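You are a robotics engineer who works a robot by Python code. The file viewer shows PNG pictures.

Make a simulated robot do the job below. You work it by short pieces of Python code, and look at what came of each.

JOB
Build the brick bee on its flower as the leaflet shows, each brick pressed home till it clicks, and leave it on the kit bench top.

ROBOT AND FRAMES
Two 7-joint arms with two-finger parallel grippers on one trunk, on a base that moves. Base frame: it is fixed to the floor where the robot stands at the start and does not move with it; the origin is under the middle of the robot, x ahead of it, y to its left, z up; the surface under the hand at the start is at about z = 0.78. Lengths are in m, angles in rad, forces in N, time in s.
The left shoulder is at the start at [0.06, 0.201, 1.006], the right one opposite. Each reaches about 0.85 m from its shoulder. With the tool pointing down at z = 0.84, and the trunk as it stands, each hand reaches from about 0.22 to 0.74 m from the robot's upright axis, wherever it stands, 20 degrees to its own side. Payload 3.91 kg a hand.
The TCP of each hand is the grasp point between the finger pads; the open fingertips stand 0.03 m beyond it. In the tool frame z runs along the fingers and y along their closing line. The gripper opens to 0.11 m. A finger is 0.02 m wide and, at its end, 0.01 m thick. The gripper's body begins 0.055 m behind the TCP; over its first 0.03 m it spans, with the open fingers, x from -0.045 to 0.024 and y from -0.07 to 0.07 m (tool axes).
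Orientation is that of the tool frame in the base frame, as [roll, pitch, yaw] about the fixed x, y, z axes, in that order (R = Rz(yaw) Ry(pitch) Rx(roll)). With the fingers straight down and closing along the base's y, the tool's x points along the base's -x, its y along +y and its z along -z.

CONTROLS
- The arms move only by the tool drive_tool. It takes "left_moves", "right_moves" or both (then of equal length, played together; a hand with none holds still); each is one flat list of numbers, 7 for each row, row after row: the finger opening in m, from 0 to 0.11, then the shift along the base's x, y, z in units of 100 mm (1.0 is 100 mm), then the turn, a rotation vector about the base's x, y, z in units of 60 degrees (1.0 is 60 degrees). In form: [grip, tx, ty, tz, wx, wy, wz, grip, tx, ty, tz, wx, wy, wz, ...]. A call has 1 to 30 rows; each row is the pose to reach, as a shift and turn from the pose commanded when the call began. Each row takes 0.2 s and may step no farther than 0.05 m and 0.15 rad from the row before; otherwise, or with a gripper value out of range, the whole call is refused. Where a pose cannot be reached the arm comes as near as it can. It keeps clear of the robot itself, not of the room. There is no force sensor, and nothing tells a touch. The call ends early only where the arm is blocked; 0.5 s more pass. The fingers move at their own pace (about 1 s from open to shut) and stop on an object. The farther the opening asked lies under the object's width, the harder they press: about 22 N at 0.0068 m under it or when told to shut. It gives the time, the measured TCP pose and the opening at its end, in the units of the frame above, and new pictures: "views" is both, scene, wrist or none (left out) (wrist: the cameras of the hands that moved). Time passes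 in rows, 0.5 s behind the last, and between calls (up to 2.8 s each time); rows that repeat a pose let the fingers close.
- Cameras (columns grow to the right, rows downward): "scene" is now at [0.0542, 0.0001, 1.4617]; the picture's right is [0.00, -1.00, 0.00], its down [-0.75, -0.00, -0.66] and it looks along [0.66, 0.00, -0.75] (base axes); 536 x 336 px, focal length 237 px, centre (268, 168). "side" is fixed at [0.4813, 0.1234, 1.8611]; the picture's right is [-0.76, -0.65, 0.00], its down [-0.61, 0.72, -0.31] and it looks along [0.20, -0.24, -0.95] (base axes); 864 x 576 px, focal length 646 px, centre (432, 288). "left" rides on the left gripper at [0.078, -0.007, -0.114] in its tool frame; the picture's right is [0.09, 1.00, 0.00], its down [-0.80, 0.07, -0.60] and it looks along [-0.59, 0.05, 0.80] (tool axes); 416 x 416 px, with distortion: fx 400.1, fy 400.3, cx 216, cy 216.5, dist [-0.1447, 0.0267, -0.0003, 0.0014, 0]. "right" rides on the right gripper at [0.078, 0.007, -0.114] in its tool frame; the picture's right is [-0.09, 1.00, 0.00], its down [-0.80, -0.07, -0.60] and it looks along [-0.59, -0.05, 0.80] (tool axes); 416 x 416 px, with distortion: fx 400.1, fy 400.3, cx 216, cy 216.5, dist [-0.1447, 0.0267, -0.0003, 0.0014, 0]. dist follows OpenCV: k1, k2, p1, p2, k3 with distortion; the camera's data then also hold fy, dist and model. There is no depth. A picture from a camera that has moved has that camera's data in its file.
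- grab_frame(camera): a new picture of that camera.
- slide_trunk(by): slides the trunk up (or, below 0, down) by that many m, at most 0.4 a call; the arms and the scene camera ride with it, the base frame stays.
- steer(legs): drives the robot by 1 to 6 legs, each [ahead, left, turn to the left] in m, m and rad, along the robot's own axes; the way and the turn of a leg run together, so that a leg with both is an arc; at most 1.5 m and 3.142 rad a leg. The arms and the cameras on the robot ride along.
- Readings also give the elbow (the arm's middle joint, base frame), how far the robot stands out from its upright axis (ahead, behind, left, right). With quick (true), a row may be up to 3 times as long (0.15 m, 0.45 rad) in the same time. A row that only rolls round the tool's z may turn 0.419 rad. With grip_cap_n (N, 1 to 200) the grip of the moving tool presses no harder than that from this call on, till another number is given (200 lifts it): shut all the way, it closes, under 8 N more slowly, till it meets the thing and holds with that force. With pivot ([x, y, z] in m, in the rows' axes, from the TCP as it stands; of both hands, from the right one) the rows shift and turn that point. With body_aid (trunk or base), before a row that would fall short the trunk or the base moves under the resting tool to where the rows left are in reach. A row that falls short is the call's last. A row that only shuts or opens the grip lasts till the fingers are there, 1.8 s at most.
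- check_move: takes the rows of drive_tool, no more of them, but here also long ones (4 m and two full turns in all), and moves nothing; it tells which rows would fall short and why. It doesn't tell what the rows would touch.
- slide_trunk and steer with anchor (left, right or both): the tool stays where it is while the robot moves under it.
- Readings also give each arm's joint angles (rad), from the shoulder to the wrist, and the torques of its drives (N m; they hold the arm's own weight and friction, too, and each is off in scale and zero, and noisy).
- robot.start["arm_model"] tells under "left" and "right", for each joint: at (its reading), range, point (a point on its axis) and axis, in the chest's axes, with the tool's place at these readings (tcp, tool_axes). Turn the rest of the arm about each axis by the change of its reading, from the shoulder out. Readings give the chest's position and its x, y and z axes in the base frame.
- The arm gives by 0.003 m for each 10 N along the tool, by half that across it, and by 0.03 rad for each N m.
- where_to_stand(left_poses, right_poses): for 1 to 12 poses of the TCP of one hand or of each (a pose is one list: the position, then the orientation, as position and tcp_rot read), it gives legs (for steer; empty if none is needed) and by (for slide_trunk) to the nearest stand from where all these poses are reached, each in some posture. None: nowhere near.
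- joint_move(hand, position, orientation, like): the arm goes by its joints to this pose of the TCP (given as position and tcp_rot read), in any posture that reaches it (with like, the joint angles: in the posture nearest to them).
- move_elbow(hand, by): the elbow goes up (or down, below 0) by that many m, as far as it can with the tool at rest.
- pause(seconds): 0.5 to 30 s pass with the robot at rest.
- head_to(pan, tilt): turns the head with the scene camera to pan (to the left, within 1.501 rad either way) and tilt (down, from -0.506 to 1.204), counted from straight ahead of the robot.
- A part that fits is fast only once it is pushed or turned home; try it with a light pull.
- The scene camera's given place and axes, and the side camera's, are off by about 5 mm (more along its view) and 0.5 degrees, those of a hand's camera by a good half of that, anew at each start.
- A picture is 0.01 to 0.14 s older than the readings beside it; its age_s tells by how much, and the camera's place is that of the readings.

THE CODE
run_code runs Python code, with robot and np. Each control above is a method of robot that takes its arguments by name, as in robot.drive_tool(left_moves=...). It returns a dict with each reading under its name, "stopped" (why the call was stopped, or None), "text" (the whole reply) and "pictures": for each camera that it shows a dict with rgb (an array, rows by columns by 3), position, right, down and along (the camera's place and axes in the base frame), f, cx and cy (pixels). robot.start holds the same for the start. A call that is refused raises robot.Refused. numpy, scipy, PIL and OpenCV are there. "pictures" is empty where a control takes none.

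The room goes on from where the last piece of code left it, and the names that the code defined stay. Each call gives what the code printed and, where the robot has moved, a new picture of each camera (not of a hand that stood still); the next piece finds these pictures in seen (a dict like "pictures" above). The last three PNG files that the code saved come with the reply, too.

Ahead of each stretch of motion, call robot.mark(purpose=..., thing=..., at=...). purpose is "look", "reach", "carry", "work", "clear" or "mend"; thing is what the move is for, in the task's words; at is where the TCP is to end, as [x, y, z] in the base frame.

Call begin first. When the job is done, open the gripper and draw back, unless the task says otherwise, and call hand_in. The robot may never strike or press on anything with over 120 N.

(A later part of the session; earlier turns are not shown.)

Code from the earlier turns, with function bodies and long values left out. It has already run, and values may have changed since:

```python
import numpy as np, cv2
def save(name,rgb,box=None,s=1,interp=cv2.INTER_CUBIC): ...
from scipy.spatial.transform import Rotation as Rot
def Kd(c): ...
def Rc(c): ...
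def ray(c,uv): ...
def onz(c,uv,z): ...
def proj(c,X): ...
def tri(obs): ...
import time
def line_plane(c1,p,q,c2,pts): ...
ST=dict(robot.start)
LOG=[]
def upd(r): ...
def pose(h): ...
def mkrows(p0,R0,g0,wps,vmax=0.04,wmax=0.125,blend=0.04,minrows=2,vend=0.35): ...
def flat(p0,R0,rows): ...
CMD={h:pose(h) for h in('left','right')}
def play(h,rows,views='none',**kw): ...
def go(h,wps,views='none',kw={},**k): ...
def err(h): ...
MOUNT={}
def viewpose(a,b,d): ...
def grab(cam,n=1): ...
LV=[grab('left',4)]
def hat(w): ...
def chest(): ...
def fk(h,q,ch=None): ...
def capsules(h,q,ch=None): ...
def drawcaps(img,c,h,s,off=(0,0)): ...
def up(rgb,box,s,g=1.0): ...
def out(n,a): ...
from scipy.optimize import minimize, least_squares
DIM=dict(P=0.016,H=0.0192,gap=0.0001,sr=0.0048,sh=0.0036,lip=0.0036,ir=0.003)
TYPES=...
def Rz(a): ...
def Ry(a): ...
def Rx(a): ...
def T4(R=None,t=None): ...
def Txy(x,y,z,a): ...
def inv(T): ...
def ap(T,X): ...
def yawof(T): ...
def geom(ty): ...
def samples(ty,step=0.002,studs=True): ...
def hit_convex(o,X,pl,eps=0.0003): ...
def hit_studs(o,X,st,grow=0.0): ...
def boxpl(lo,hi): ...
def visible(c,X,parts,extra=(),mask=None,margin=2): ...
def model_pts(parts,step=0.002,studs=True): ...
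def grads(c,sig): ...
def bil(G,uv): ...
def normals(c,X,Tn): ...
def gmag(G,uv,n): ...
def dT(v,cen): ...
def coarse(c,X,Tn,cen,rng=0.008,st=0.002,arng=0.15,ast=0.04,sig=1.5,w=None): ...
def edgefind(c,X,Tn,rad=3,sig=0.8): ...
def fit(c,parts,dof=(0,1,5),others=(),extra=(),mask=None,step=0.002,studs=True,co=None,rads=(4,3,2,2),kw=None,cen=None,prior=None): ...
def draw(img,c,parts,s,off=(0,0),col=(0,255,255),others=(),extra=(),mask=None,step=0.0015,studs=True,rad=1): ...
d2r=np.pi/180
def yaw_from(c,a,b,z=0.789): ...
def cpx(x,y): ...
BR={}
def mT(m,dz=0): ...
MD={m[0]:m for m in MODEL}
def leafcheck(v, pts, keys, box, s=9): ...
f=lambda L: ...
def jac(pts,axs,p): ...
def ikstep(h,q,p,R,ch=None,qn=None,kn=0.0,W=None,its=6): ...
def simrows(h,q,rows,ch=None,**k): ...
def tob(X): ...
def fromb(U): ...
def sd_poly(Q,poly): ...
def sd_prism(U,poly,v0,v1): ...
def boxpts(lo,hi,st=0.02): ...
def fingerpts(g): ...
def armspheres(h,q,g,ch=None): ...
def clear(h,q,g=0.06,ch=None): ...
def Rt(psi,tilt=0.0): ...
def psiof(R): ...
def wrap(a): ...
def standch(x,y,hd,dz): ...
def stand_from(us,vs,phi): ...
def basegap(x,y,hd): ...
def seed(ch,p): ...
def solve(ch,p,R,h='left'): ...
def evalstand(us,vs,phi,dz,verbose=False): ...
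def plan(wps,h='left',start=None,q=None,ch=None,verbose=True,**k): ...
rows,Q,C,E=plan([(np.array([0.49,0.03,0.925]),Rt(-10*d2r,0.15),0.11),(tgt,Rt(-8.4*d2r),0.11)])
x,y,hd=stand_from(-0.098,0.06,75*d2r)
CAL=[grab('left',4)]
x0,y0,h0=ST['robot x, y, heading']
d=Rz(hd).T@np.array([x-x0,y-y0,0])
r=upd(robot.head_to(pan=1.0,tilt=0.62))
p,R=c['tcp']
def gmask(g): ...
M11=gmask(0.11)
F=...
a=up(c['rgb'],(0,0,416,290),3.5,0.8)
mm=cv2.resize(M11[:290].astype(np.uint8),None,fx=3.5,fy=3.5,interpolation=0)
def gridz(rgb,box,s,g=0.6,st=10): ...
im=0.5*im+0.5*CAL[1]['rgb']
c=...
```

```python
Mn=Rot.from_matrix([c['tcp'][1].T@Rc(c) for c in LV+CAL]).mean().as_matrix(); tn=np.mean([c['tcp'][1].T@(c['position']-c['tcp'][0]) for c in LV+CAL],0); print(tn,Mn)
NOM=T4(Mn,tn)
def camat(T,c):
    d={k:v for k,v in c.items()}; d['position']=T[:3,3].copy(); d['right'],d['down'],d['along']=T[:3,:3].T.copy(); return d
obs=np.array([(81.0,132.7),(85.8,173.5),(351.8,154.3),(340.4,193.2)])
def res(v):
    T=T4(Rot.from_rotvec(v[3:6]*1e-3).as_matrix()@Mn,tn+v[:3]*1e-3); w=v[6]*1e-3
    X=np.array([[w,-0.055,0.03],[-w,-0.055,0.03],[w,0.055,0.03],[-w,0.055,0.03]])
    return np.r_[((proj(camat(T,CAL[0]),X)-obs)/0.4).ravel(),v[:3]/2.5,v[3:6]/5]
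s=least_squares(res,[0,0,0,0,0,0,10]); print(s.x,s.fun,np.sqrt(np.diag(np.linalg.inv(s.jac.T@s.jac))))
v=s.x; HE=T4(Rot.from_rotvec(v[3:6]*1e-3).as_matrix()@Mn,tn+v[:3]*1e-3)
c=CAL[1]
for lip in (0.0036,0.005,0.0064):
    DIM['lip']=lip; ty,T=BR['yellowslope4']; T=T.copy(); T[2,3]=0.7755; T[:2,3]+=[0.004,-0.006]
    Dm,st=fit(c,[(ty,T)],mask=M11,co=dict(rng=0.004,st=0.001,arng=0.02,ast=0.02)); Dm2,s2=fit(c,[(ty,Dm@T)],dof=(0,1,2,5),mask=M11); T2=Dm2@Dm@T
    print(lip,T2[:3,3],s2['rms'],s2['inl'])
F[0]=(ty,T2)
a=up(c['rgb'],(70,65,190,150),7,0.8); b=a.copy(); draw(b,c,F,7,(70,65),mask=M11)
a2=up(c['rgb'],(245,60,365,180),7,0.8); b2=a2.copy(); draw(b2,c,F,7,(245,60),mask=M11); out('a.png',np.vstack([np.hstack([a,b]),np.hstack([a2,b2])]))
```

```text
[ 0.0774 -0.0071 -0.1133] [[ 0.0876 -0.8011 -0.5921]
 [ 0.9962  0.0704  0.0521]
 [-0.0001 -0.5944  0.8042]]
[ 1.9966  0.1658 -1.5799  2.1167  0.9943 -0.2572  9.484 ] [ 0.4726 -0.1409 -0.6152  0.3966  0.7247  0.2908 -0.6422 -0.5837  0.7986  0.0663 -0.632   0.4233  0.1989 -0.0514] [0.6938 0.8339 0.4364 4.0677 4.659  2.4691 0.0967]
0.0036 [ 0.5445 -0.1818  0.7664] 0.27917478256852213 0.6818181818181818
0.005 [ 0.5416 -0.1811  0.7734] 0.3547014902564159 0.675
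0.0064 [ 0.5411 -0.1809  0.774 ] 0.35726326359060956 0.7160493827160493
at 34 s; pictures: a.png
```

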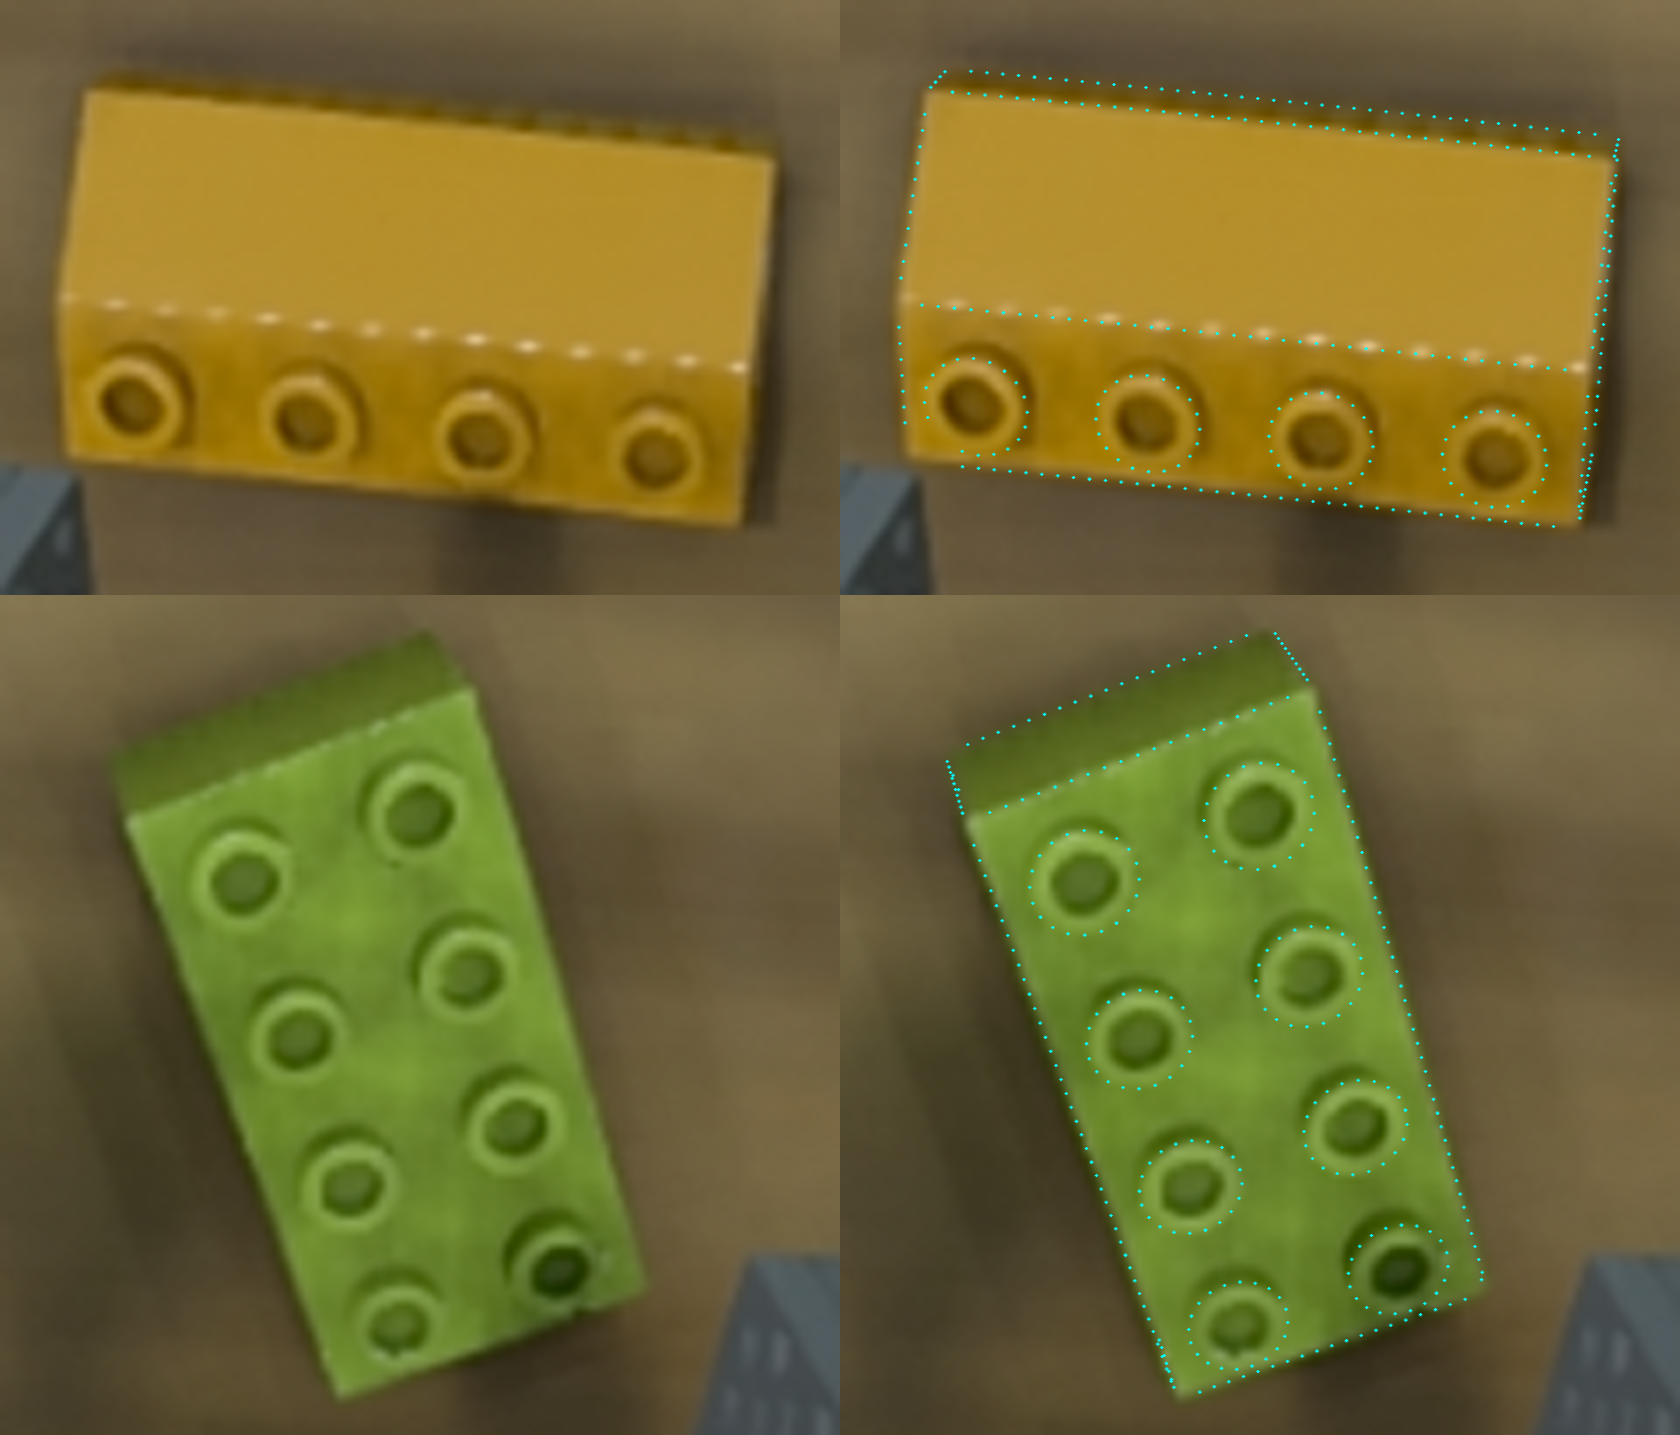

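```python
LIB4=r'''
_samples0=samples if '_samples0' not in globals() else _samples0
def samples(ty,step=0.002,studs=True):
    X,Tn,K=_samples0(ty,step,studs)
    if studs:
        st=geom(ty)[3]; m=max(int(2*np.pi*DIM['ir']/step),8); th=np.arange(m)*2*np.pi/m
        X2=(st[:,None]+np.c_[DIM['ir']*np.cos(th),DIM['ir']*np.sin(th),np.full(m,DIM['sh'])][None]).reshape(-1,3)
        X=np.r_[X,X2]; Tn=np.r_[Tn,np.tile(np.c_[-np.sin(th),np.cos(th),0*th],(len(st),1))]; K=np.r_[K,np.full(len(X2),3)]
    return X,Tn,K
KW=np.array([1.0,0.5,0.15,0.6])
def camT(c): return T4(Rc(c),c['position'])
def fixcam(c):
    if 'given' not in c: c['given']=camT(c)
    Tt=c['given']@inv(NOM); d=camat(Tt@HE,c); d['tool']=Tt; return d
PICS=[]
def hc(n=3,tag=''):
    c=grab('left',n); c['cmd']=T4(CMD['left'][1],CMD['left'][0]); c['g']=ST['left_gripper_width']; c['q']=ST['left_joint angles']; c['tag']=tag
    c=fixcam(c); c['mask']=gmask(c['g']); PICS.append(c); return c
def gmask(g):
    m=np.zeros((416,416),np.uint8); cv2.fillPoly(m,[np.array([[0,244],[200,258],[416,271],[416,416],[0,416]])],1)
    cam=camat(HE,CAL[0])
    for s in(-1,1):
        for lo,hi in(((-0.0097,0.0,-0.055),(0.0097,0.0095,0.0303)),((-0.0112,0.0,-0.055),(0.0112,0.009,0.0)),((-0.0115,0.003,-0.055),(0.0115,0.016,0.006))):
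            Q=(boxpts(np.array(lo),np.array(hi),0.01)+[0,g/2,0])*[1,s,1]; q=(Q-cam['position'])@HE[:3,:3]; Q=Q[np.hypot(q[:,0],q[:,1])<1.3*q[:,2]]
            cv2.fillConvexPoly(m,cv2.convexHull(np.round(proj(cam,Q)-0.5).astype(np.int32)),1)
    return cv2.dilate(m,np.ones((5,5),np.uint8))>0
'''
open('lib4.py','w').write(LIB4); exec(LIB4)
CAL=[fixcam(c) for c in CAL]; M11=gmask(0.11); c=CAL[1]; DIM['lip']=0.0056
F=[(t,T4(None,[-0.002,0,0.0016])@T) for t,T in F]
for it in range(2):
  for i,(ty,T) in enumerate(F):
    Dm,st=fit(c,[(ty,T)],dof=(0,1,2,5),mask=M11,rads=(2,2,1.5,1.5),step=0.001); T=Dm@T; F[i]=(ty,T)
    if it==0: continue
    print(ty,T[:3,3],round(yawof(T)/d2r,2),round(st['rms'],2))
    Xl=ap(inv(T),st['X']); S_=geom(ty)[3]
    for kd in (2,3):
        m=(st['K']==kd)&(st['w']>0); d=Xl[m,None,:2]-S_[None,:,:2]; j=np.linalg.norm(d,axis=2).argmin(1); rad=d[np.arange(m.sum()),j]; rad=np.c_[rad/np.linalg.norm(rad,axis=1,keepdims=True),np.zeros(len(rad))]
        def rr(v): return ((proj(c,ap(T,Xl[m]+rad*v[0]*1e-3+[0,0,v[1]*1e-3]))-st['q'][m])*st['nrm'][m]).sum(1)*np.sqrt(st['w'][m])
        print('  kind',kd,least_squares(rr,[0,0],loss='soft_l1',f_scale=0.2).x)
print('leaflet BR',tob(onz(c,(1214/3,126/3),0.778)),'foot rear',tob(onz(c,(1013/3,798/3),0.779)))
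```

```text
s24 [ 0.5392 -0.1812  0.775 ] -100.39 0.29
  kind 2 [-0.1046 -0.3876]
  kind 3 [-0.0517 -0.219 ]
b24 [ 0.5549 -0.0692  0.7768] -160.24 0.2
  kind 2 [-0.1241  0.1889]
  kind 3 [-0.0913  0.2243]
p810 [ 0.7276 -0.1536  0.7775] -27.67 0.25
  kind 2 [0.0461 0.3384]
  kind 3 [-0.3596  0.4339]
leaflet BR [0.0598 0.0041 0.778 ] foot rear [0.2518 0.0038 0.779 ]
at 34 s; pictures: none, as the robot has not moved
```

```python
DIM.update(sh=0.0039,sr=0.0047,ir=0.0029); ZT=0.777
BR0={k:(v[0],v[1].copy()) for k,v in BR.items()}
for k in BR: BR[k][1]=T4(None,[0.0013,-0.0063,0.007])@BR0[k][1]
BR['lime24_R'][1]=F[1][1].copy(); BR['green'][1]=F[2][1].copy()
for k in('lime24_R','green'): BR[k][1][2,3]=ZT
LIB5=r'''
def gT(psi,tip=0.0055,xy=(0,0),tilt=0.0):
    """tool pose in the brick frame; psi = tool turn against the brick, tip = height of the lowest fingertip corner over the brick's bottom"""
    R=Rt(psi,tilt); c=np.array([xy[0],xy[1],tip+0.0095*abs(np.sin(tilt))]); return T4(R,c-R[:,2]*0.03)
def wp(T,g,dz=0): return (T[:3,3]+[0,0,dz],T[:3,:3],g)
def cmdT(): return T4(CMD['left'][1],CMD['left'][0])
def loose(but=()): return [tuple(v) for k,v in BR.items() if k not in but and k!='green']
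BUILT=['base']
def asm(T=None,keys=None):
    T=BR['green'][1] if T is None else T
    return [(MD[k][1],T@mT(MD[k])) for k in (BUILT if keys is None else keys)]
def sd_parts(X,parts):
    d=np.full(len(X),9.0)
    for ty,T in parts:
        if np.linalg.norm(X-T[:3,3],axis=1).min()>0.15: continue
        V,E,pl,st=geom(ty); Y=ap(inv(T),X); e=Y@pl[:,:3].T+pl[:,3]
        d=np.minimum(d,e.max(1))
        r=np.linalg.norm(Y[:,None,:2]-st[None,:,:2],axis=2).min(1)-DIM['sr']; d=np.minimum(d,np.maximum(r,np.maximum(Y[:,2]-st[0,2]-DIM['sh'],st[0,2]-Y[:,2])))
    return d
def fingerfine(g):
    F=np.vstack([boxpts(np.array([-0.01,0,0.005]),np.array([0.01,0.01,0.03]),0.003),boxpts(np.array([-0.0115,0,-0.03]),np.array([0.0115,0.017,0.005]),0.005)])+[0,g/2,0]
    return np.vstack([F,F*[1,-1,1]])
def fgap(T,g,parts): return round(float(sd_parts(ap(T,fingerfine(g)),parts).min())*1000,1)
def show(c,parts,name='a.png',box=(60,0,380,270),s=3,g=0.75,both=False,others=(),studs=True):
    a=up(c['rgb'],box,s,g); b=a.copy(); draw(b,c,parts,s,box[:2],mask=c.get('mask'),others=others,step=0.002,studs=studs,rad=0.8); out(name,np.hstack([a,b]) if both else b)
def desc(T): return '(%.4f %.4f %.4f | %.2f)'%(*T[:3,3],yawof(T)/d2r)
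def locate(k,c,rng=0.006,upd_=True):
    ty,T=BR[k]; oth=loose([k])+asm()
    Dm,st=fit(c,[(ty,T)],mask=c['mask'],others=oth,co=dict(rng=rng,st=0.00075,arng=0.06,ast=0.02),step=0.0015,rads=(3,2,2)); T1=Dm@T
    Dm,s2=fit(c,[(ty,T1)],dof=(0,1,2,5),mask=c['mask'],others=oth,step=0.0015,rads=(2,2,1.5)); T2=Dm@T1
    print(k,'moved',((T1[:2,3]-T[:2,3])*1e3).round(1),round(wrap(yawof(T1)-yawof(T))/d2r,1),desc(T1),'n',st['n'],'rms %.2f inl %.2f'%(st['rms'],st['inl']),'| z free',desc(T2),'%.2f %.2f'%(s2['rms'],s2['inl']))
    if upd_: BR[k][1]=T1
    return T1,T2
def terr(c):
    E=c['tool']; C=c['cmd']; return ((E[:3,3]-C[:3,3])*1e3).round(1),(Rot.from_matrix(E[:3,:3]@C[:3,:3].T).as_rotvec()/d2r).round(2)
'''
open('lib5.py','w').write(LIB5); exec(LIB5)
k='limeslope_R'; G=gT(90*d2r,0.0058,(0,0.0025)); Tg=BR[k][1]@G
print(fgap(Tg,0.056,loose([k])),fgap(Tg,0.056,[tuple(BR[k])]))
rows,Q,C,E=plan([wp(Tg,0.056,0.055)])
robot.mark(purpose='reach',thing='lime slope brick',at=[float(x) for x in Tg[:3,3]])
r=play('left',rows); print(err('left'),ST['left_joint angles'],ST['left_gripper_width'])
c=hc(3,'pre '+k); print(terr(c)); locate(k,c); locate('white_R',c); show(c,loose()+asm(),box=(0,0,416,280))
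```

```text
18.8 12.1
rows 6 ikerr 0.0000 minclear (0.0638, 'leaflet', 'finger') at 0 end (0.1271, 'shelf', 'elbow') q [ 0.12  0.41 -0.37  1.82 -0.24  0.79  1.  ] lim 0.44 j 4
(array([ 0.6472,  0.4998, -1.    ]), array([-0.0986, -0.0435,  0.1127])) [0.126, 0.405, -0.36, 1.827, -0.248, 0.792, 1.009] 0.0562
(array([ 1.4,  1.4, -0.4]), array([0.18, 0.05, 0.03]))
limeslope_R moved [-0.6  2.5] -1.4 (0.5797 -0.2542 0.7770 | -99.84) n 197 rms 0.31 inl 0.79 | z free (0.5803 -0.2542 0.7752 | -99.82) 0.25 0.91
white_R moved [-1.2  2.3] -0.0 (0.6539 -0.2748 0.7770 | 162.99) n 332 rms 0.22 inl 0.95 | z free (0.6532 -0.2747 0.7778 | 162.98) 0.18 0.94
at 36 s; pictures: scene, left, side, a.png
```

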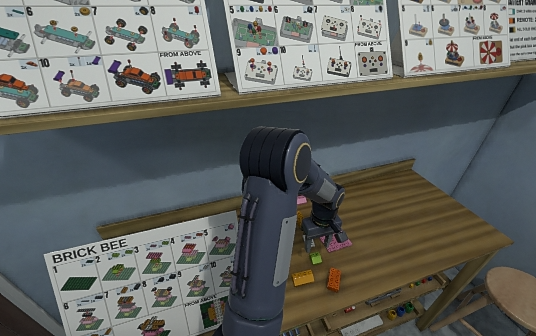

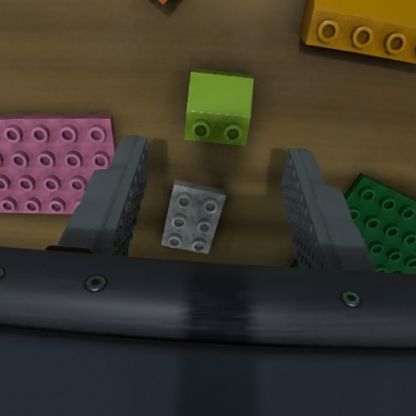

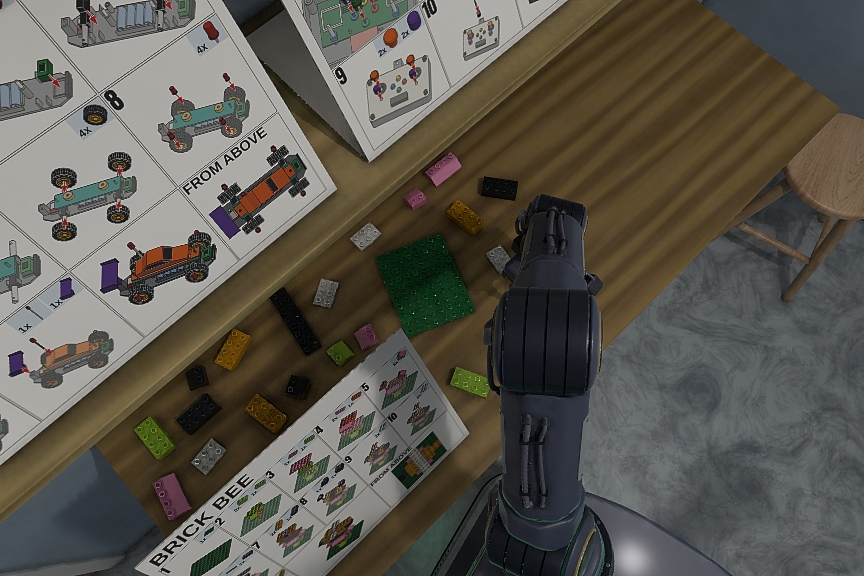

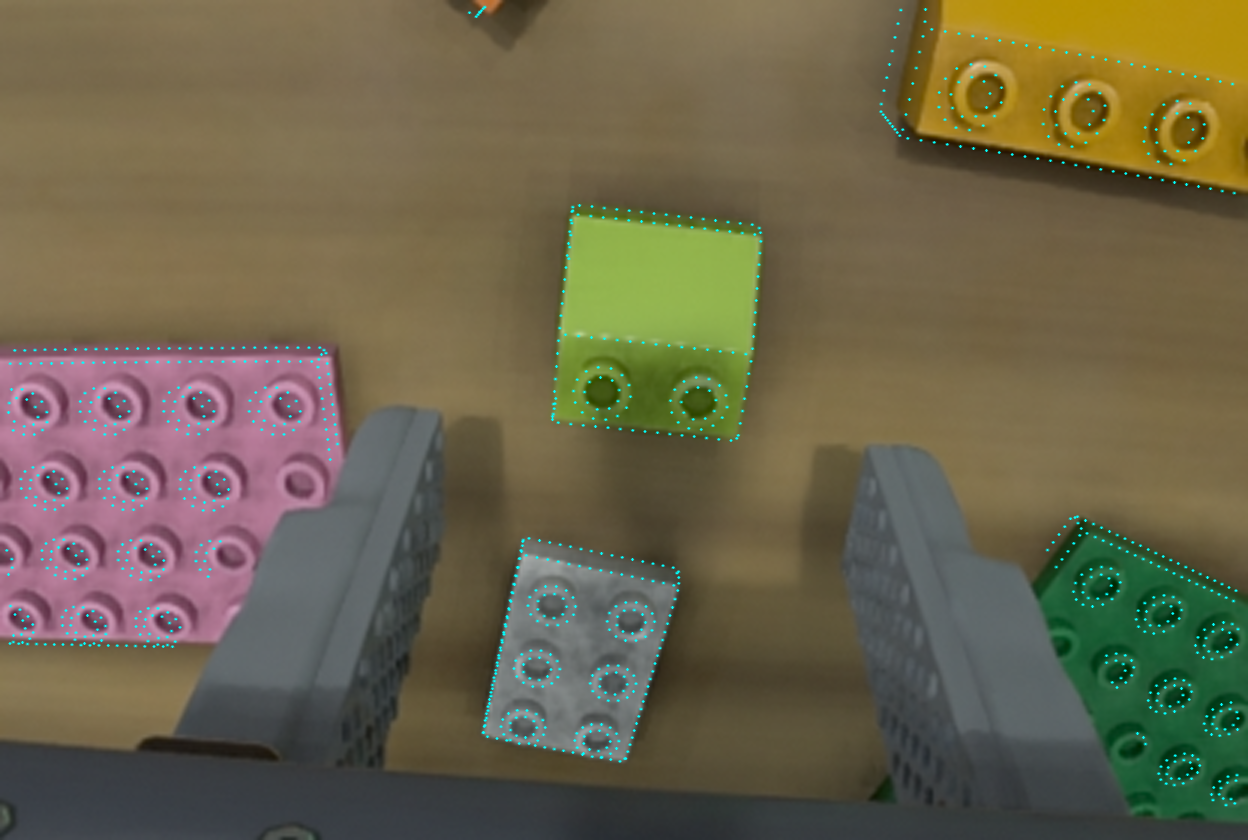

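```python
def fingers(g,n=1,**kw):
    p,R=CMD['left']; return play('left',[(p,R,g)]*n,**kw)
Tg=BR[k][1]@G; Tg[:3,3]-=np.array([1.0,1.0,-0.6])*1e-3
r=go('left',[wp(Tg,0.056)],vmax=0.025)
r=fingers(0.0); print(ST['t'],ST['left_gripper_width'],err('left'),ST['left_joint torques'])
c=hc(3,'grip '+k); print(terr(c)); T1,T2=locate(k,c,rng=0.003)
print('in hand',(inv(c['tool'])@T1)[:3,3],(inv(c['tool'])@T2)[:3,3],'planned',inv(G)[:3,3])
show(c,[tuple(BR[k])],box=(130,90,310,240),s=4,both=True)
```

```text
38.1 0.0309 (array([-0.3212, -0.0728,  2.2   ]), array([0.2611, 0.304 , 0.1783])) [-3.92, -11.33, 0.68, -3.73, 0.08, -0.15, -0.02]
(array([ 0.3,  0.4, -0.1]), array([0.22, 0.25, 0.16]))
limeslope_R moved [-1.8 -0.3] -0.0 (0.5779 -0.2545 0.7770 | -99.86) n 152 rms 0.50 inl 0.61 | z free (0.5796 -0.2548 0.7736 | -99.38) 0.23 0.75
in hand [0.0035 0.     0.0364] [0.0016 0.0001 0.0397] planned [ 0.0025 -0.      0.0358]
at 38 s; pictures: scene, left, side, a.png
```

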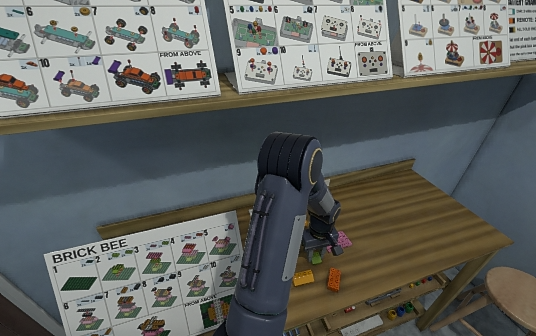

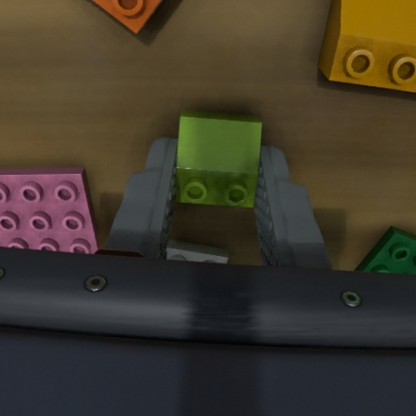

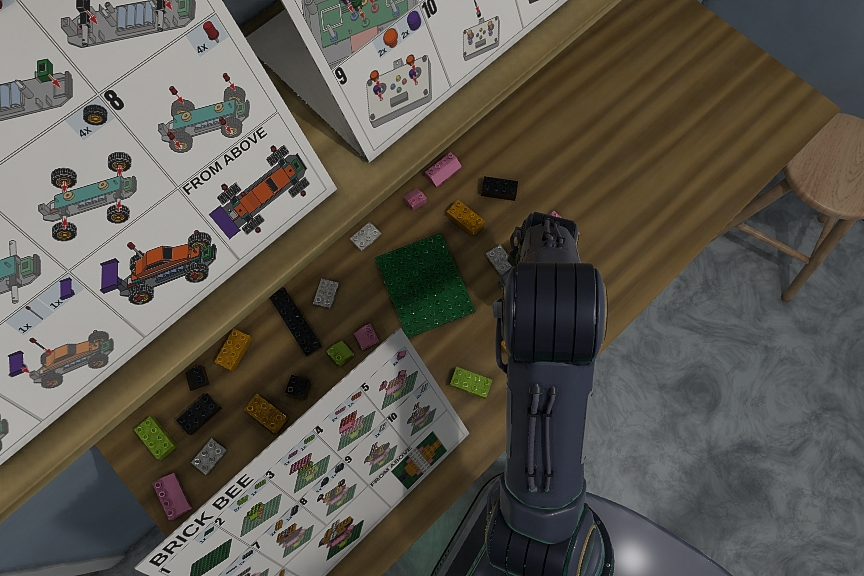

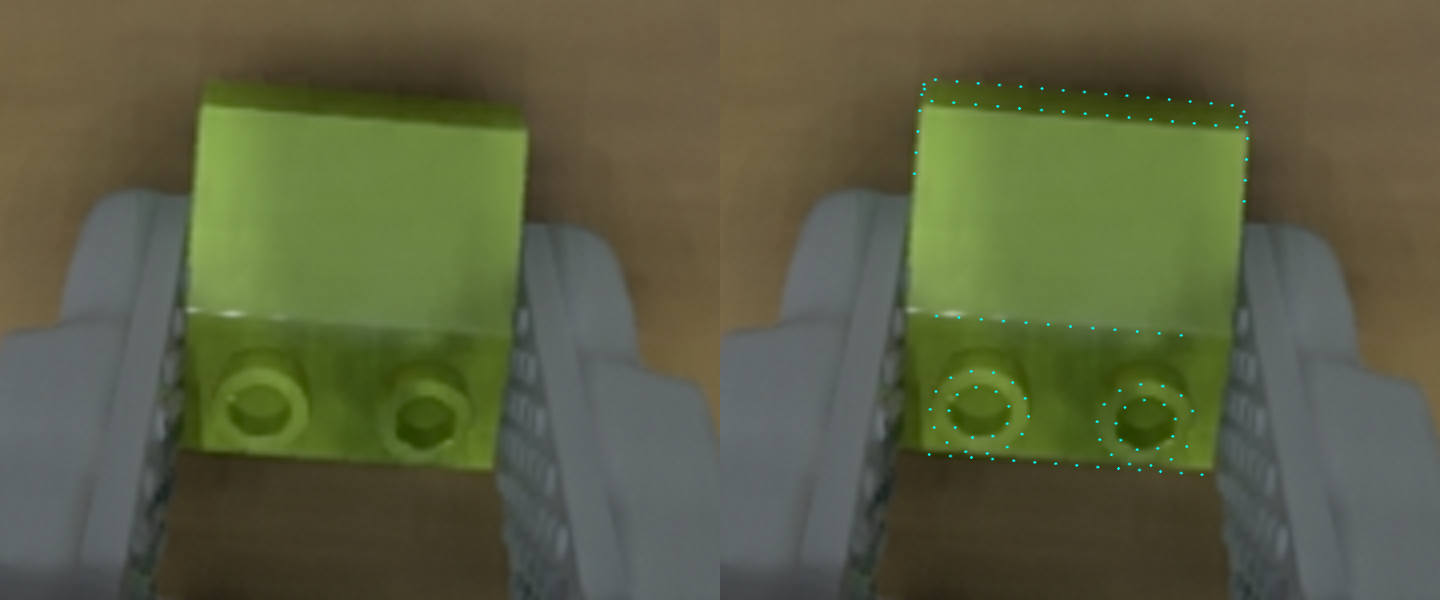

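```python
LIB6=r'''
DIM.setdefault('crest',0.0); DIM.setdefault('HP',0.0064)
def geom(ty):
    nx,ny,hh,sl=TYPES[ty]; P_=DIM['P']; a=nx*P_/2-DIM['gap']; b=ny*P_/2-DIM['gap']; h=DIM['H'] if hh==1 else DIM['HP']
    prof=[(-b,0),(b,0),(b,h),(DIM['crest'],h),(-b,DIM['lip'])] if sl else [(-b,0),(b,0),(b,h),(-b,h)]
    n=len(prof); V=np.array([[s*a,y,z] for s in(-1,1) for y,z in prof])
    E=[(i,(i+1)%n) for i in range(n)]+[(n+i,n+(i+1)%n) for i in range(n)]+[(i,n+i) for i in range(n)]
    pl=[[1,0,0,-a],[-1,0,0,-a]]
    for i in range(n):
        (y0,z0),(y1,z1)=prof[i],prof[(i+1)%n]; m=np.array([z1-z0,-(y1-y0)]); m/=np.linalg.norm(m); pl.append([0,m[0],m[1],-(m[0]*y0+m[1]*z0)])
    st=np.array([[(i-(nx-1)/2)*P_,(j-(ny-1)/2)*P_,h] for i in range(nx) for j in range(ny) if not(sl and j==0)])
    return V,E,np.array(pl,float),st
_CNT={}
def samples(ty,step=0.002,studs=True):
    V,E,pl,st=geom(ty); X=[];Tn=[];kind=[]
    if (ty,step) not in _CNT: _CNT[ty,step]=[max(int(np.linalg.norm(V[j]-V[i])/step),3) for i,j in E]
    for (i,j),n in zip(E,_CNT[ty,step]):
        d=V[j]-V[i]; t=np.arange(1,n)/n; X.append(V[i]+d*t[:,None]); Tn.append(np.tile(d/np.linalg.norm(d),(n-1,1))); kind.append(np.full(n-1,0 if max(V[i][2],V[j][2])>0 else 1))
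    if studs:
        for kd,r,m in((2,DIM['sr'],max(int(0.03/step),8)),(3,DIM['ir'],max(int(0.018/step),8))):
            th=np.arange(m)*2*np.pi/m; X.append((st[:,None]+np.c_[r*np.cos(th),r*np.sin(th),np.full(m,DIM['sh'])][None]).reshape(-1,3))
            Tn.append(np.tile(np.c_[-np.sin(th),np.cos(th),0*th],(len(st),1))); kind.append(np.full(len(st)*m,kd))
    return np.vstack(X),np.vstack(Tn),np.concatenate(kind)
'''
open('lib6.py','w').write(LIB6); exec(LIB6)
for c in CAL: c['mask']=M11
def bundle(items,dk=('gap','H','HP','lip','crest','sr','ir','sh'),step=0.001,iters=3,fixpose=False):
    # items: list of (picture,[(name)],) ; all bricks lie on the plane ZT
    names=sorted({n for _,L in items for n in L}); Tb={n:BR[n][1].copy() for n in names}; Tc=[camT(c) for c,_ in items]; T0=[t.copy() for t in Tc]
    d0=np.array([DIM[k] for k in dk]); x=np.zeros(len(dk)+3*len(names)+6*len(items))
    def unpack(x):
        for k_,v in zip(dk,d0+x[:len(dk)]*1e-3): DIM[k_]=v
        o=len(dk); B={n:dT(np.array([x[o+3*i]*1e-3,x[o+3*i+1]*1e-3,0,0,0,x[o+3*i+2]*1e-2]),Tb[n][:3,3])@Tb[n] for i,n in enumerate(names)}; o+=3*len(names)
        Cs=[camat(dT(x[o+6*i:o+6*i+6]*1e-3,T0[i][:3,3])@T0[i],c) for i,(c,_) in enumerate(items)]
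        return B,Cs
    for it in range(iters):
        B,Cs=unpack(x); obs=[]
        for i,(c,L) in enumerate(items):
            for n in L:
                ty=BR[n][0]; Tn_=B[n]
                if it==0: Tn_=fit(Cs[i],[(ty,Tn_)],mask=c['mask'],co=dict(rng=0.004,st=0.00075,arng=0.02,ast=0.02))[0]@Tn_
                X,Tg_,K=samples(ty,step); ok=visible(Cs[i],ap(Tn_,X),[(ty,Tn_)],(),c['mask'])
                q,nn,w,off=edgefind(Cs[i],ap(Tn_,X[ok]),Tg_[ok]@Tn_[:3,:3].T,2 if it==0 else 1.75,0.7); obs.append((i,n,ok,q,nn,np.sqrt(w*KW[K[ok]])))
        def res(x):
            B,Cs=unpack(x); SS={ty:samples(ty,step)[0] for ty in {BR[n][0] for n in names}}
            R_=[((proj(Cs[i],ap(B[n],SS[BR[n][0]][ok]))-q)*nn).sum(1)*w for i,n,ok,q,nn,w in obs]
            o=len(dk)+3*len(names); return np.concatenate(R_+[(x[o:].reshape(-1,6)/[1.5,1.5,1.5,4,4,4]).ravel()*0.3,x[:len(dk)]*0.3])
        s=least_squares(res,x,loss='soft_l1',f_scale=0.25,max_nfev=12); x=s.x
    B,Cs=unpack(x); print({k_:round(DIM[k_]*1e3,2) for k_ in dk},'rms',np.sqrt(np.mean(s.fun**2)))
    print(x[len(dk)+3*len(names):].reshape(-1,6).round(2))
    return B,Cs
BR['limeslope_R'][1]=Txy(0.5797,-0.2545,ZT,-99.6*d2r)
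t0=time.time()
B,Cs=bundle([(CAL[1],['yellowslope4','lime24_R','green','orange']),(PICS[0],['yellowslope4','limeslope_R','white_R','pinkplate','green']),(PICS[1],['yellowslope4','limeslope_R','pinkplate','green','orange'])])
for n in B: print(n,desc(B[n]),(B[n][:2,3]-BR0[n][1][:2,3])*1e3)
print(time.time()-t0)
```

```text
{'gap': np.float64(0.14), 'H': np.float64(18.35), 'HP': np.float64(5.68), 'lip': np.float64(6.54), 'crest': np.float64(0.51), 'sr': np.float64(4.66), 'ir': np.float64(2.83), 'sh': np.float64(4.17)} rms 0.166142986353227
[[-0.24  0.45 -0.04 -0.55  5.73 -0.42]
 [-0.42 -0.6  -0.07 -3.23  5.23  1.56]
 [ 0.73  0.12  0.14 -1.18  2.54 -1.09]]
green (0.7258 -0.1532 0.7770 | -27.55) [-0.9851 -6.3293]
lime24_R (0.5531 -0.0690 0.7770 | -160.26) [-0.3578 -6.0575]
limeslope_R (0.5780 -0.2552 0.7770 | -99.54) [-0.9432 -4.7943]
orange (0.4923 -0.2654 0.7770 | 135.41) [-0.249  -5.3129]
pinkplate (0.6097 -0.3635 0.7770 | -94.69) [-0.8174 -4.6943]
white_R (0.6523 -0.2758 0.7770 | 163.08) [-1.4738 -5.0116]
yellowslope4 (0.5364 -0.1802 0.7770 | -100.49) [-0.4892 -5.058 ]
8.314088106155396
at 38 s; pictures: none, as the robot has not moved
```

```python
DIM.update(H=0.0192,HP=0.0064,lip=0.0072,bot=0.0007)
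_geomA=geom
def geom(ty):
    V,E,pl,st=_geomA(ty); V=V.copy(); V[V[:,2]==0,2]=DIM['bot']; return V,E,pl,st
ZT=0.7763
for n in B: BR[n][1]=T4(None,[0.001,0,ZT-B[n][2,3]])@B[n]
for n in BR:
    if n not in B: BR[n][1]=T4(None,[0.0002,-0.0054,ZT-0.77])@BR0[n][1]
HELD=dict(name=k,ty='s22',T=inv(G).copy()); HELD['T'][2,3]=0.0378
def target(m,dz=0): return BR['green'][1]@mT(MD[m],dz)@inv(HELD['T'])
m='leafA'; Tt=target(m,0.009); p0,R0=CMD['left']
rows,Q,C,E=plan([(p0+[0,0,0.04],R0,0),wp(Tt,0,0.025),wp(Tt,0)],blend=0.015,vmax=0.03)
print([ (r_[0]*1000).round().astype(int).tolist() for r_ in rows])
robot.mark(purpose='carry',thing='lime slope brick',at=[float(x) for x in target(m)[:3,3]])
r=play('left',rows); print(err('left'),ST['left_joint angles'],ST['left_gripper_width'])
del BR[k]
c=hc(4,'hover '+m); print(terr(c))
held=lambda c:[(HELD['ty'],c['tool']@HELD['T'])]
Dm,st=fit(c,asm(),mask=c['mask'],others=held(c),co=dict(rng=0.005,st=0.00075,arng=0.02,ast=0.01),step=0.002,rads=(3,2,2)); Ta=Dm@BR['green'][1]; print(desc(Ta),st['rms'],st['inl'])
Dm,st=fit(c,asm(Ta),dof=range(6),mask=c['mask'],others=held(c),step=0.002,rads=(2,2,1.5)); Ta6=Dm@Ta; print(desc(Ta6),st['v']*[1e3,1e3,1e3,57.3,57.3,57.3],st['rms'],st['inl'],st['sd'])
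show(c,asm(Ta6)+held(c),box=(0,0,416,280),s=3.5)
```

```text
rows 14 ikerr 0.0000 minclear (0.0867, 'shelf', 'fore1') at 11 end (0.091, 'shelf', 'fore1') q [ 0.35  0.52 -0.61  1.68  0.09  0.75  1.61] lim 0.81 j 4
[[581, -256, 829], [584, -254, 853], [596, -247, 854], [609, -240, 854], [621, -233, 854], [634, -225, 854], [646, -218, 854], [659, -211, 854], [672, -203, 854], [684, -196, 854], [697, -189, 854], [709, -181, 854], [713, -179, 840], [713, -179, 829]]
(array([ 0.4247, -0.1645, -1.2   ]), array([ 0.0423,  0.0809, -0.134 ])) [0.342, 0.52, -0.623, 1.682, 0.101, 0.756, 1.602] 0.0309
(array([ 0.5, -1.2, -0.2]), array([ 0.06, -0.06, -0.07]))
(0.7262 -0.1525 0.7763 | -27.49) 0.3312188913696317 0.7773851590106007
(0.7261 -0.1526 0.7770 | -27.51) [-0.0415 -0.088   0.7406  0.2988 -0.2293 -0.0279] 0.19149883481300223 0.9407603890362511 [0.0203 0.0245 0.043  0.1043 0.0838 0.0343]
at 42 s; pictures: scene, left, side, a.png
```

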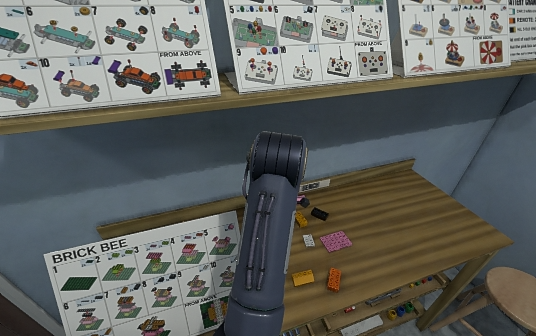

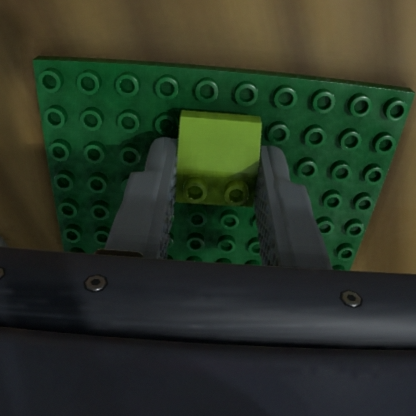

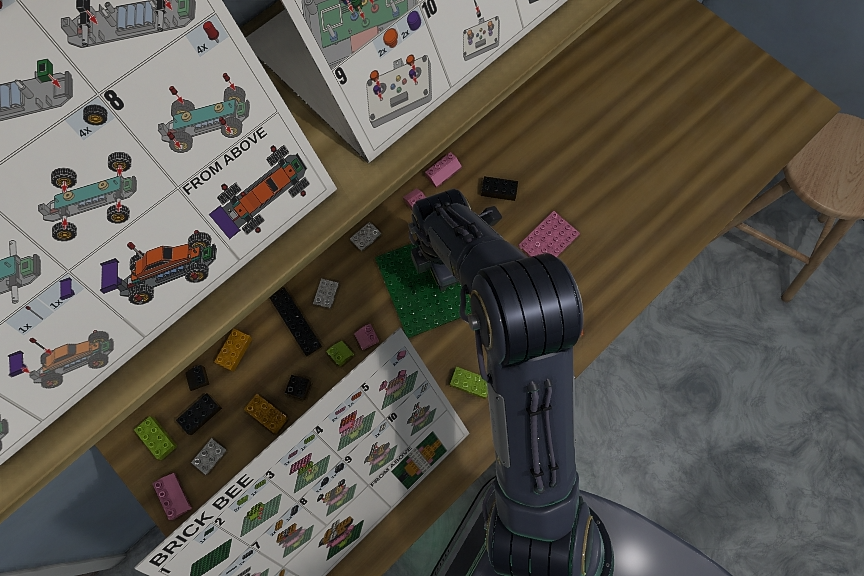

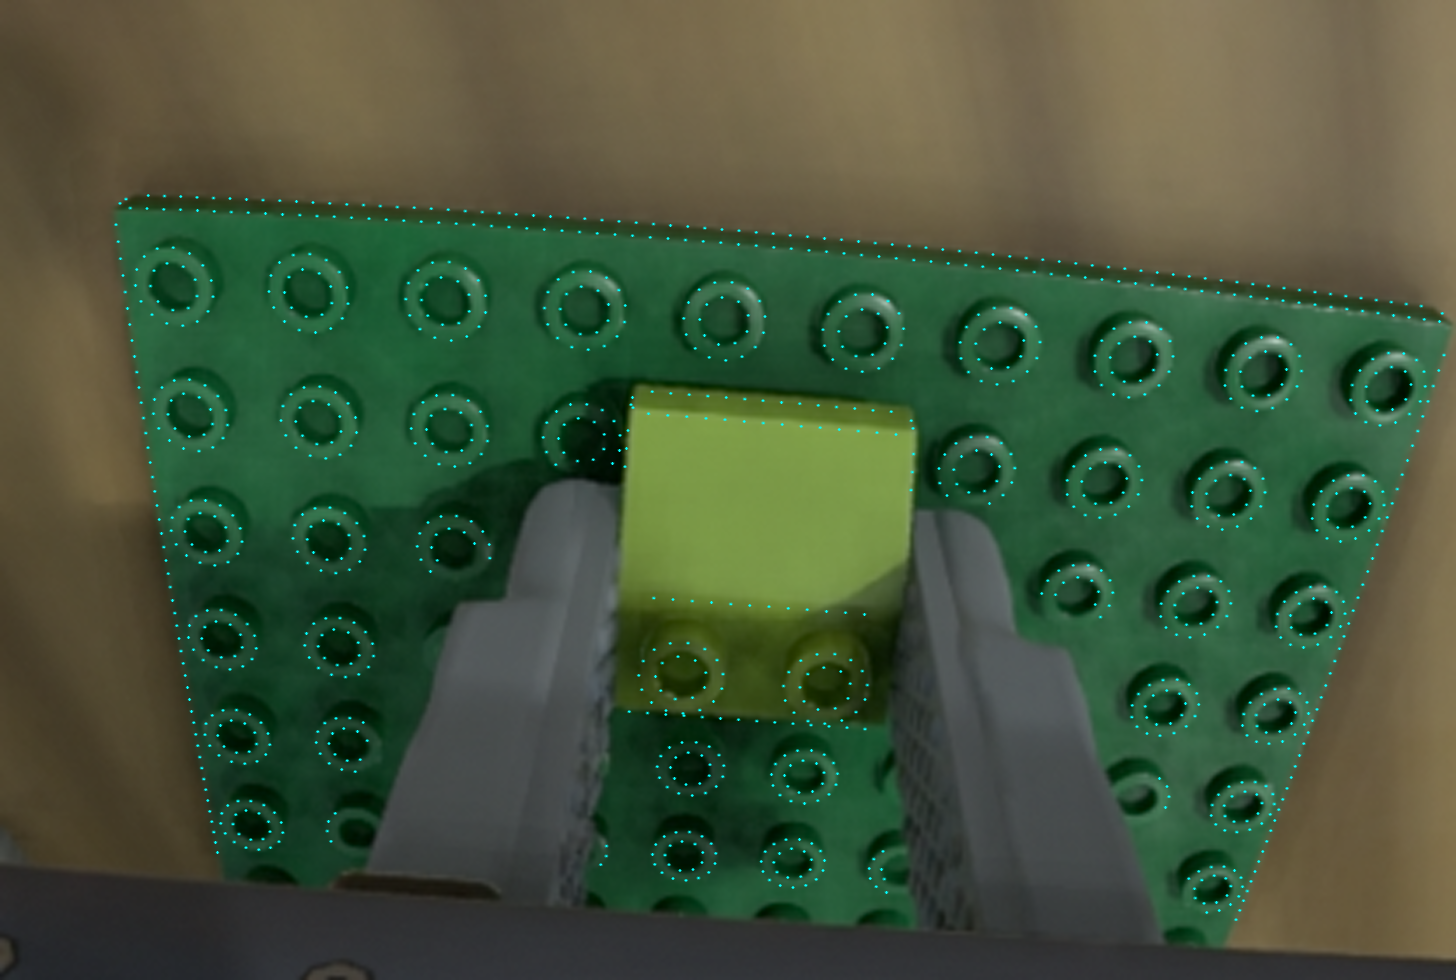

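```python
def solveHE(rv):
    Rm=Rot.from_rotvec(rv).as_matrix()@HE0[:3,:3]
    def res(v):
        T=T4(Rm,tn+v[:3]*1e-3); w=v[3]*1e-3
        X=np.array([[w,-0.055,0.03],[-w,-0.055,0.03],[w,0.055,0.03],[-w,0.055,0.03]])
        return ((proj(camat(T,CAL[0]),X)-obs)/0.4).ravel()
    s=least_squares(res,[0,0,0,10]); print(s.x,s.fun.round(1)); return T4(Rm,tn+s.x[:3]*1e-3)
HE0=HE.copy(); Tcb_ba=inv(camT(Cs[2]))@T4(None,[0,0,-0.0007])@B['limeslope_R']
HE=solveHE(np.array([0,0.0053,0]))
for L in (CAL,PICS):
    for i in range(len(L)): L[i]=fixcam(L[i])
c=PICS[-1]
def rel(T): return np.r_[T[:3,3]*1e3,Rot.from_matrix(T[:3,:3]).as_rotvec()/d2r].round(2)
def fitasm(c,rng=0.004,dof=range(6),oth=None,keys=None,co=True,verbose=True,T0=None):
    oth=(held(c) if HELD else []) if oth is None else oth; T0=BR['green'][1] if T0 is None else T0
    Dm,st=fit(c,asm(T0,keys),mask=c['mask'],others=oth,co=dict(rng=rng,st=0.00075,arng=0.02,ast=0.01) if co else None,step=0.002,rads=(3,2,2)); Ta=Dm@T0
    Dm,st=fit(c,asm(Ta,keys),dof=dof,mask=c['mask'],others=oth,step=0.0015,rads=(2.5,2,1.5,1.5),prior={3:4.0,4:4.0}); Ta=Dm@Ta
    if verbose: print('asm',desc(Ta),'tilt',(Ta[:2,2]/d2r).round(2),'n',st['n'],'rms %.2f inl %.2f'%(st['rms'],st['inl']),'sd',st['sd'].round(2))
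    return Ta
def toolcam(c):
    d=camat(HE,c); return d
def fitheld(c,dof=(0,1,2,5),T0=None,prior=None,co=True,verbose=True,others=()):
    # fit in a frame fixed to the tool
    ct=toolcam(c); T0=HELD['T'] if T0 is None else T0; ty=HELD['ty']
    Dm,st=fit(ct,[(ty,T0)],dof=(0,1,5),mask=c['maskh'] if 'maskh' in c else c['mask'],co=dict(rng=0.002,st=0.0005,arng=0.0,ast=0.02) if co else None,step=0.001,rads=(3,2),others=others); T=Dm@T0
    Dm,st=fit(ct,[(ty,T)],dof=dof,mask=c['mask'],step=0.001,rads=(2.5,2,1.5,1.5),prior=prior,others=others); T=Dm@T
    if verbose: print('held',(T[:3,3]*1e3).round(2),'rot',(Rot.from_matrix(T[:3,:3]@T0[:3,:3].T).as_rotvec()/d2r).round(2),'n',st['n'],'rms %.2f inl %.2f'%(st['rms'],st['inl']),'sd',st['sd'].round(2))
    return T
Ta=fitasm(c)
Tba=HE@Tcb_ba; print('BA in hand',Tba[:3,3]*1e3,Rot.from_matrix(Tba[:3,:3]@HELD['T'][:3,:3].T).as_rotvec()/d2r)
for cc in PICS[-2:]:
    for dof in ((0,1,5),(0,1,2,5),range(6)):
        Th=fitheld(cc,dof=dof,T0=Tba)
        if cc is c: print('   offset from seat',rel(inv(Ta@mT(MD[m]))@c['tool']@Th))
```

```text
[ 1.236   0.1654 -2.0172  9.462 ] [ 0.6 -0.1 -0.7  0.4  0.6  0.3 -0.6 -0.5]
asm (0.7261 -0.1527 0.7769 | -27.52) tilt [-0.1  -0.02] n 1472 rms 0.19 inl 0.94 sd [0.02 0.02 0.04 0.09 0.07 0.03]
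BA in hand [ 3.5433 -0.5606 36.9683] [ 0.086  -0.1128 -0.1983]
held [ 3.49  0.07 36.97] rot [-0.    0.    0.14] n 232 rms 0.24 inl 0.89 sd [0.03 0.05 0.26]
held [ 3.17  0.12 37.63] rot [0.   0.   0.03] n 234 rms 0.19 inl 0.90 sd [0.08 0.04 0.16 0.21]
held [ 3.08  0.08 37.55] rot [ 0.18 -0.56  0.14] n 233 rms 0.18 inl 0.89 sd [0.08 0.13 0.14 0.83 0.41 0.51]
held [ 3.48  0.11 36.97] rot [ 0.   -0.   -0.02] n 232 rms 0.20 inl 0.86 sd [0.02 0.04 0.22]
   offset from seat [ 1.79 -1.78  9.07  0.13 -0.03  0.11]
held [ 3.4   0.12 37.15] rot [ 0.   -0.   -0.03] n 233 rms 0.20 inl 0.86 sd [0.08 0.04 0.15 0.21]
   offset from seat [ 1.78 -1.69  8.9   0.13 -0.03  0.12]
held [ 3.41  0.04 37.14] rot [0.33 0.07 0.15] n 233 rms 0.20 inl 0.87 sd [0.08 0.13 0.16 0.88 0.48 0.55]
   offset from seat [ 1.86 -1.7   8.9   0.06 -0.36 -0.06]
at 42 s; pictures: none, as the robot has not moved
```

```python
HELD['T']=Th=fitheld(c,dof=(0,1,5),T0=T4(None,[0,0,0.0002])@Tba)
BR['green'][1]=Txy(Ta[0,3],Ta[1,3],ZT,yawof(Ta))
def force(tau0=None):
    q=np.array(ST['left_joint angles']); p,R,pts,axs,_=fk('left',q); J=jac(pts,axs,p)
    d=np.array(ST['left_joint torques'])-(TAU0 if tau0 is None else tau0)
    W=np.array([1,1,1,1,2,2,2.]); return -np.linalg.lstsq((J[:3].T)*W[:,None],d*W,rcond=None)[0]
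def meas(c,m,hdof=(0,1,5),verbose=False,rng=0.004):
    Ta=fitasm(c,verbose=verbose,rng=rng); Th=fitheld(c,dof=hdof,verbose=verbose); seat=Ta@mT(MD[m]); Tb=c['tool']@Th
    c['Ta']=Ta; c['Th']=Th; c['off']=inv(seat)@Tb; c['seat']=seat; c['Tb']=Tb
    print('off',rel(c['off']),'inhand',(Th[:3,3]*1e3).round(1),'asm',desc(Ta),'cmd z %.4f'%c['cmd'][2,3],'g',c['g'])
    return c
def aim(c,dz,rot=True):
    """commanded pose that puts the held brick dz over its seat"""
    Dw=c['seat']@T4(None,[0,0,dz])@inv(c['Tb'])
    if not rot: Dw=dT(np.r_[(c['seat']@T4(None,[0,0,dz]))[:3,3]-c['Tb'][:3,3],0,0,-yawof(c['off'])],c['Tb'][:3,3])
    return Dw@c['cmd']
meas(c,m); Tn_=aim(c,0.005,rot=False); print((Tn_[:3,3]-c['cmd'][:3,3])*1e3)
r=go('left',[wp(Tn_,0)]); TAU0=np.array(ST['left_joint torques']); print(TAU0)
c=meas(hc(3,'near '+m),m)
```

```text
held [ 3.39  0.12 37.17] rot [-0.    0.   -0.03] n 233 rms 0.20 inl 0.86 sd [0.02 0.04 0.21]
off [ 1.78 -1.68  8.87  0.13 -0.03  0.12] inhand [ 3.4  0.1 37.2] asm (0.7261 -0.1527 0.7769 | -27.52) cmd z 0.8295 g 0.0309
[-0.7855  2.3111 -3.8744]
[ -4.53 -12.09  -0.71  -4.42   0.06  -0.05   0.09]
off [-0.22 -0.18  5.74  0.13 -0.04  0.11] inhand [ 3.4  0.1 37.2] asm (0.7251 -0.1522 0.7770 | -27.49) cmd z 0.8256 g 0.0309
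at 43 s; pictures: scene, left, side
```

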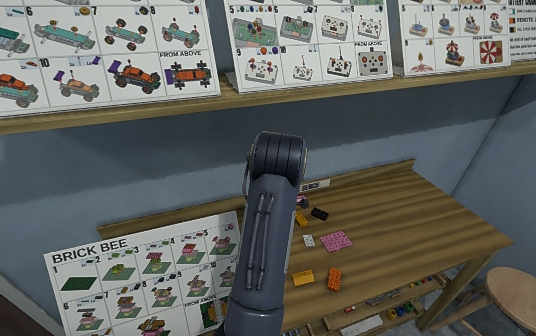

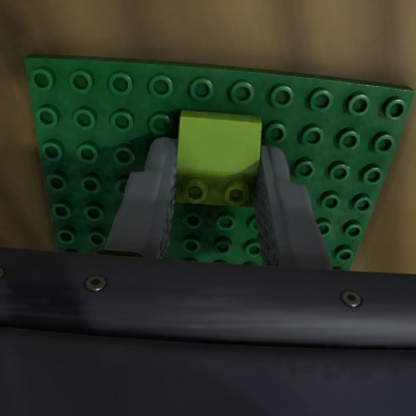

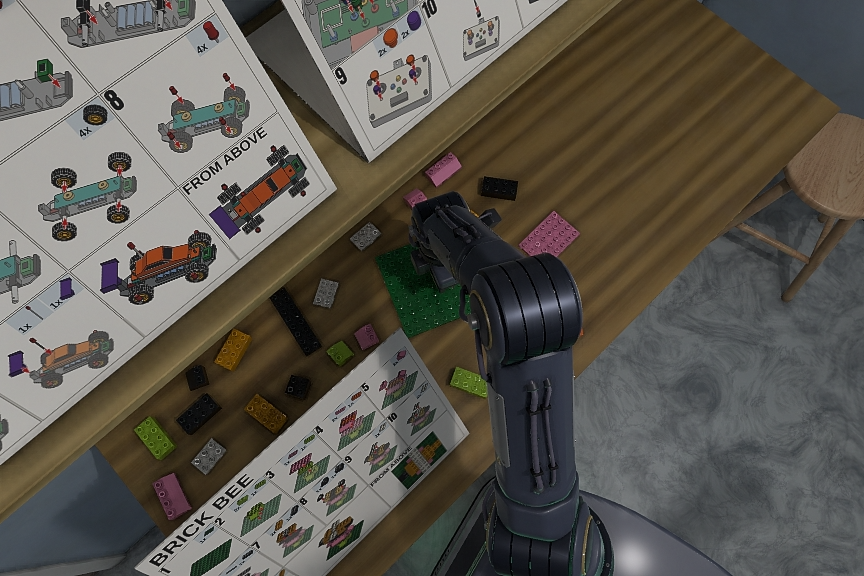

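```python
robot.mark(purpose='work',thing='lime slope brick',at=[float(x) for x in aim(c,0)[:3,3]])
Tseat=aim(c,0,rot=False)
for dz in (0.0,-0.003):
    r=go('left',[wp(Tseat,0,dz)],vmax=0.004); c=meas(hc(2,'press '+m),m); print(dz,'F',force().round(1),err('left')[0].round(1))
```

```text
off [ 0.04 -0.08  3.16  0.11 -0.17  0.11] inhand [ 3.4  0.1 37.2] asm (0.7264 -0.1508 0.7772 | -27.41) cmd z 0.8199 g 0.0309
0.0 F [-0.4  1.3  9.8] [-0.2  0.2  3.3]
off [ 0.05 -0.08  0.97  0.05 -0.18  0.08] inhand [ 3.4  0.1 37.2] asm (0.7260 -0.1526 0.7770 | -27.53) cmd z 0.8169 g 0.0309
-0.003 F [-0.1 -0.   8.4] [-0.9 -1.2  4.5]
at 44 s; pictures: scene, left, side
```

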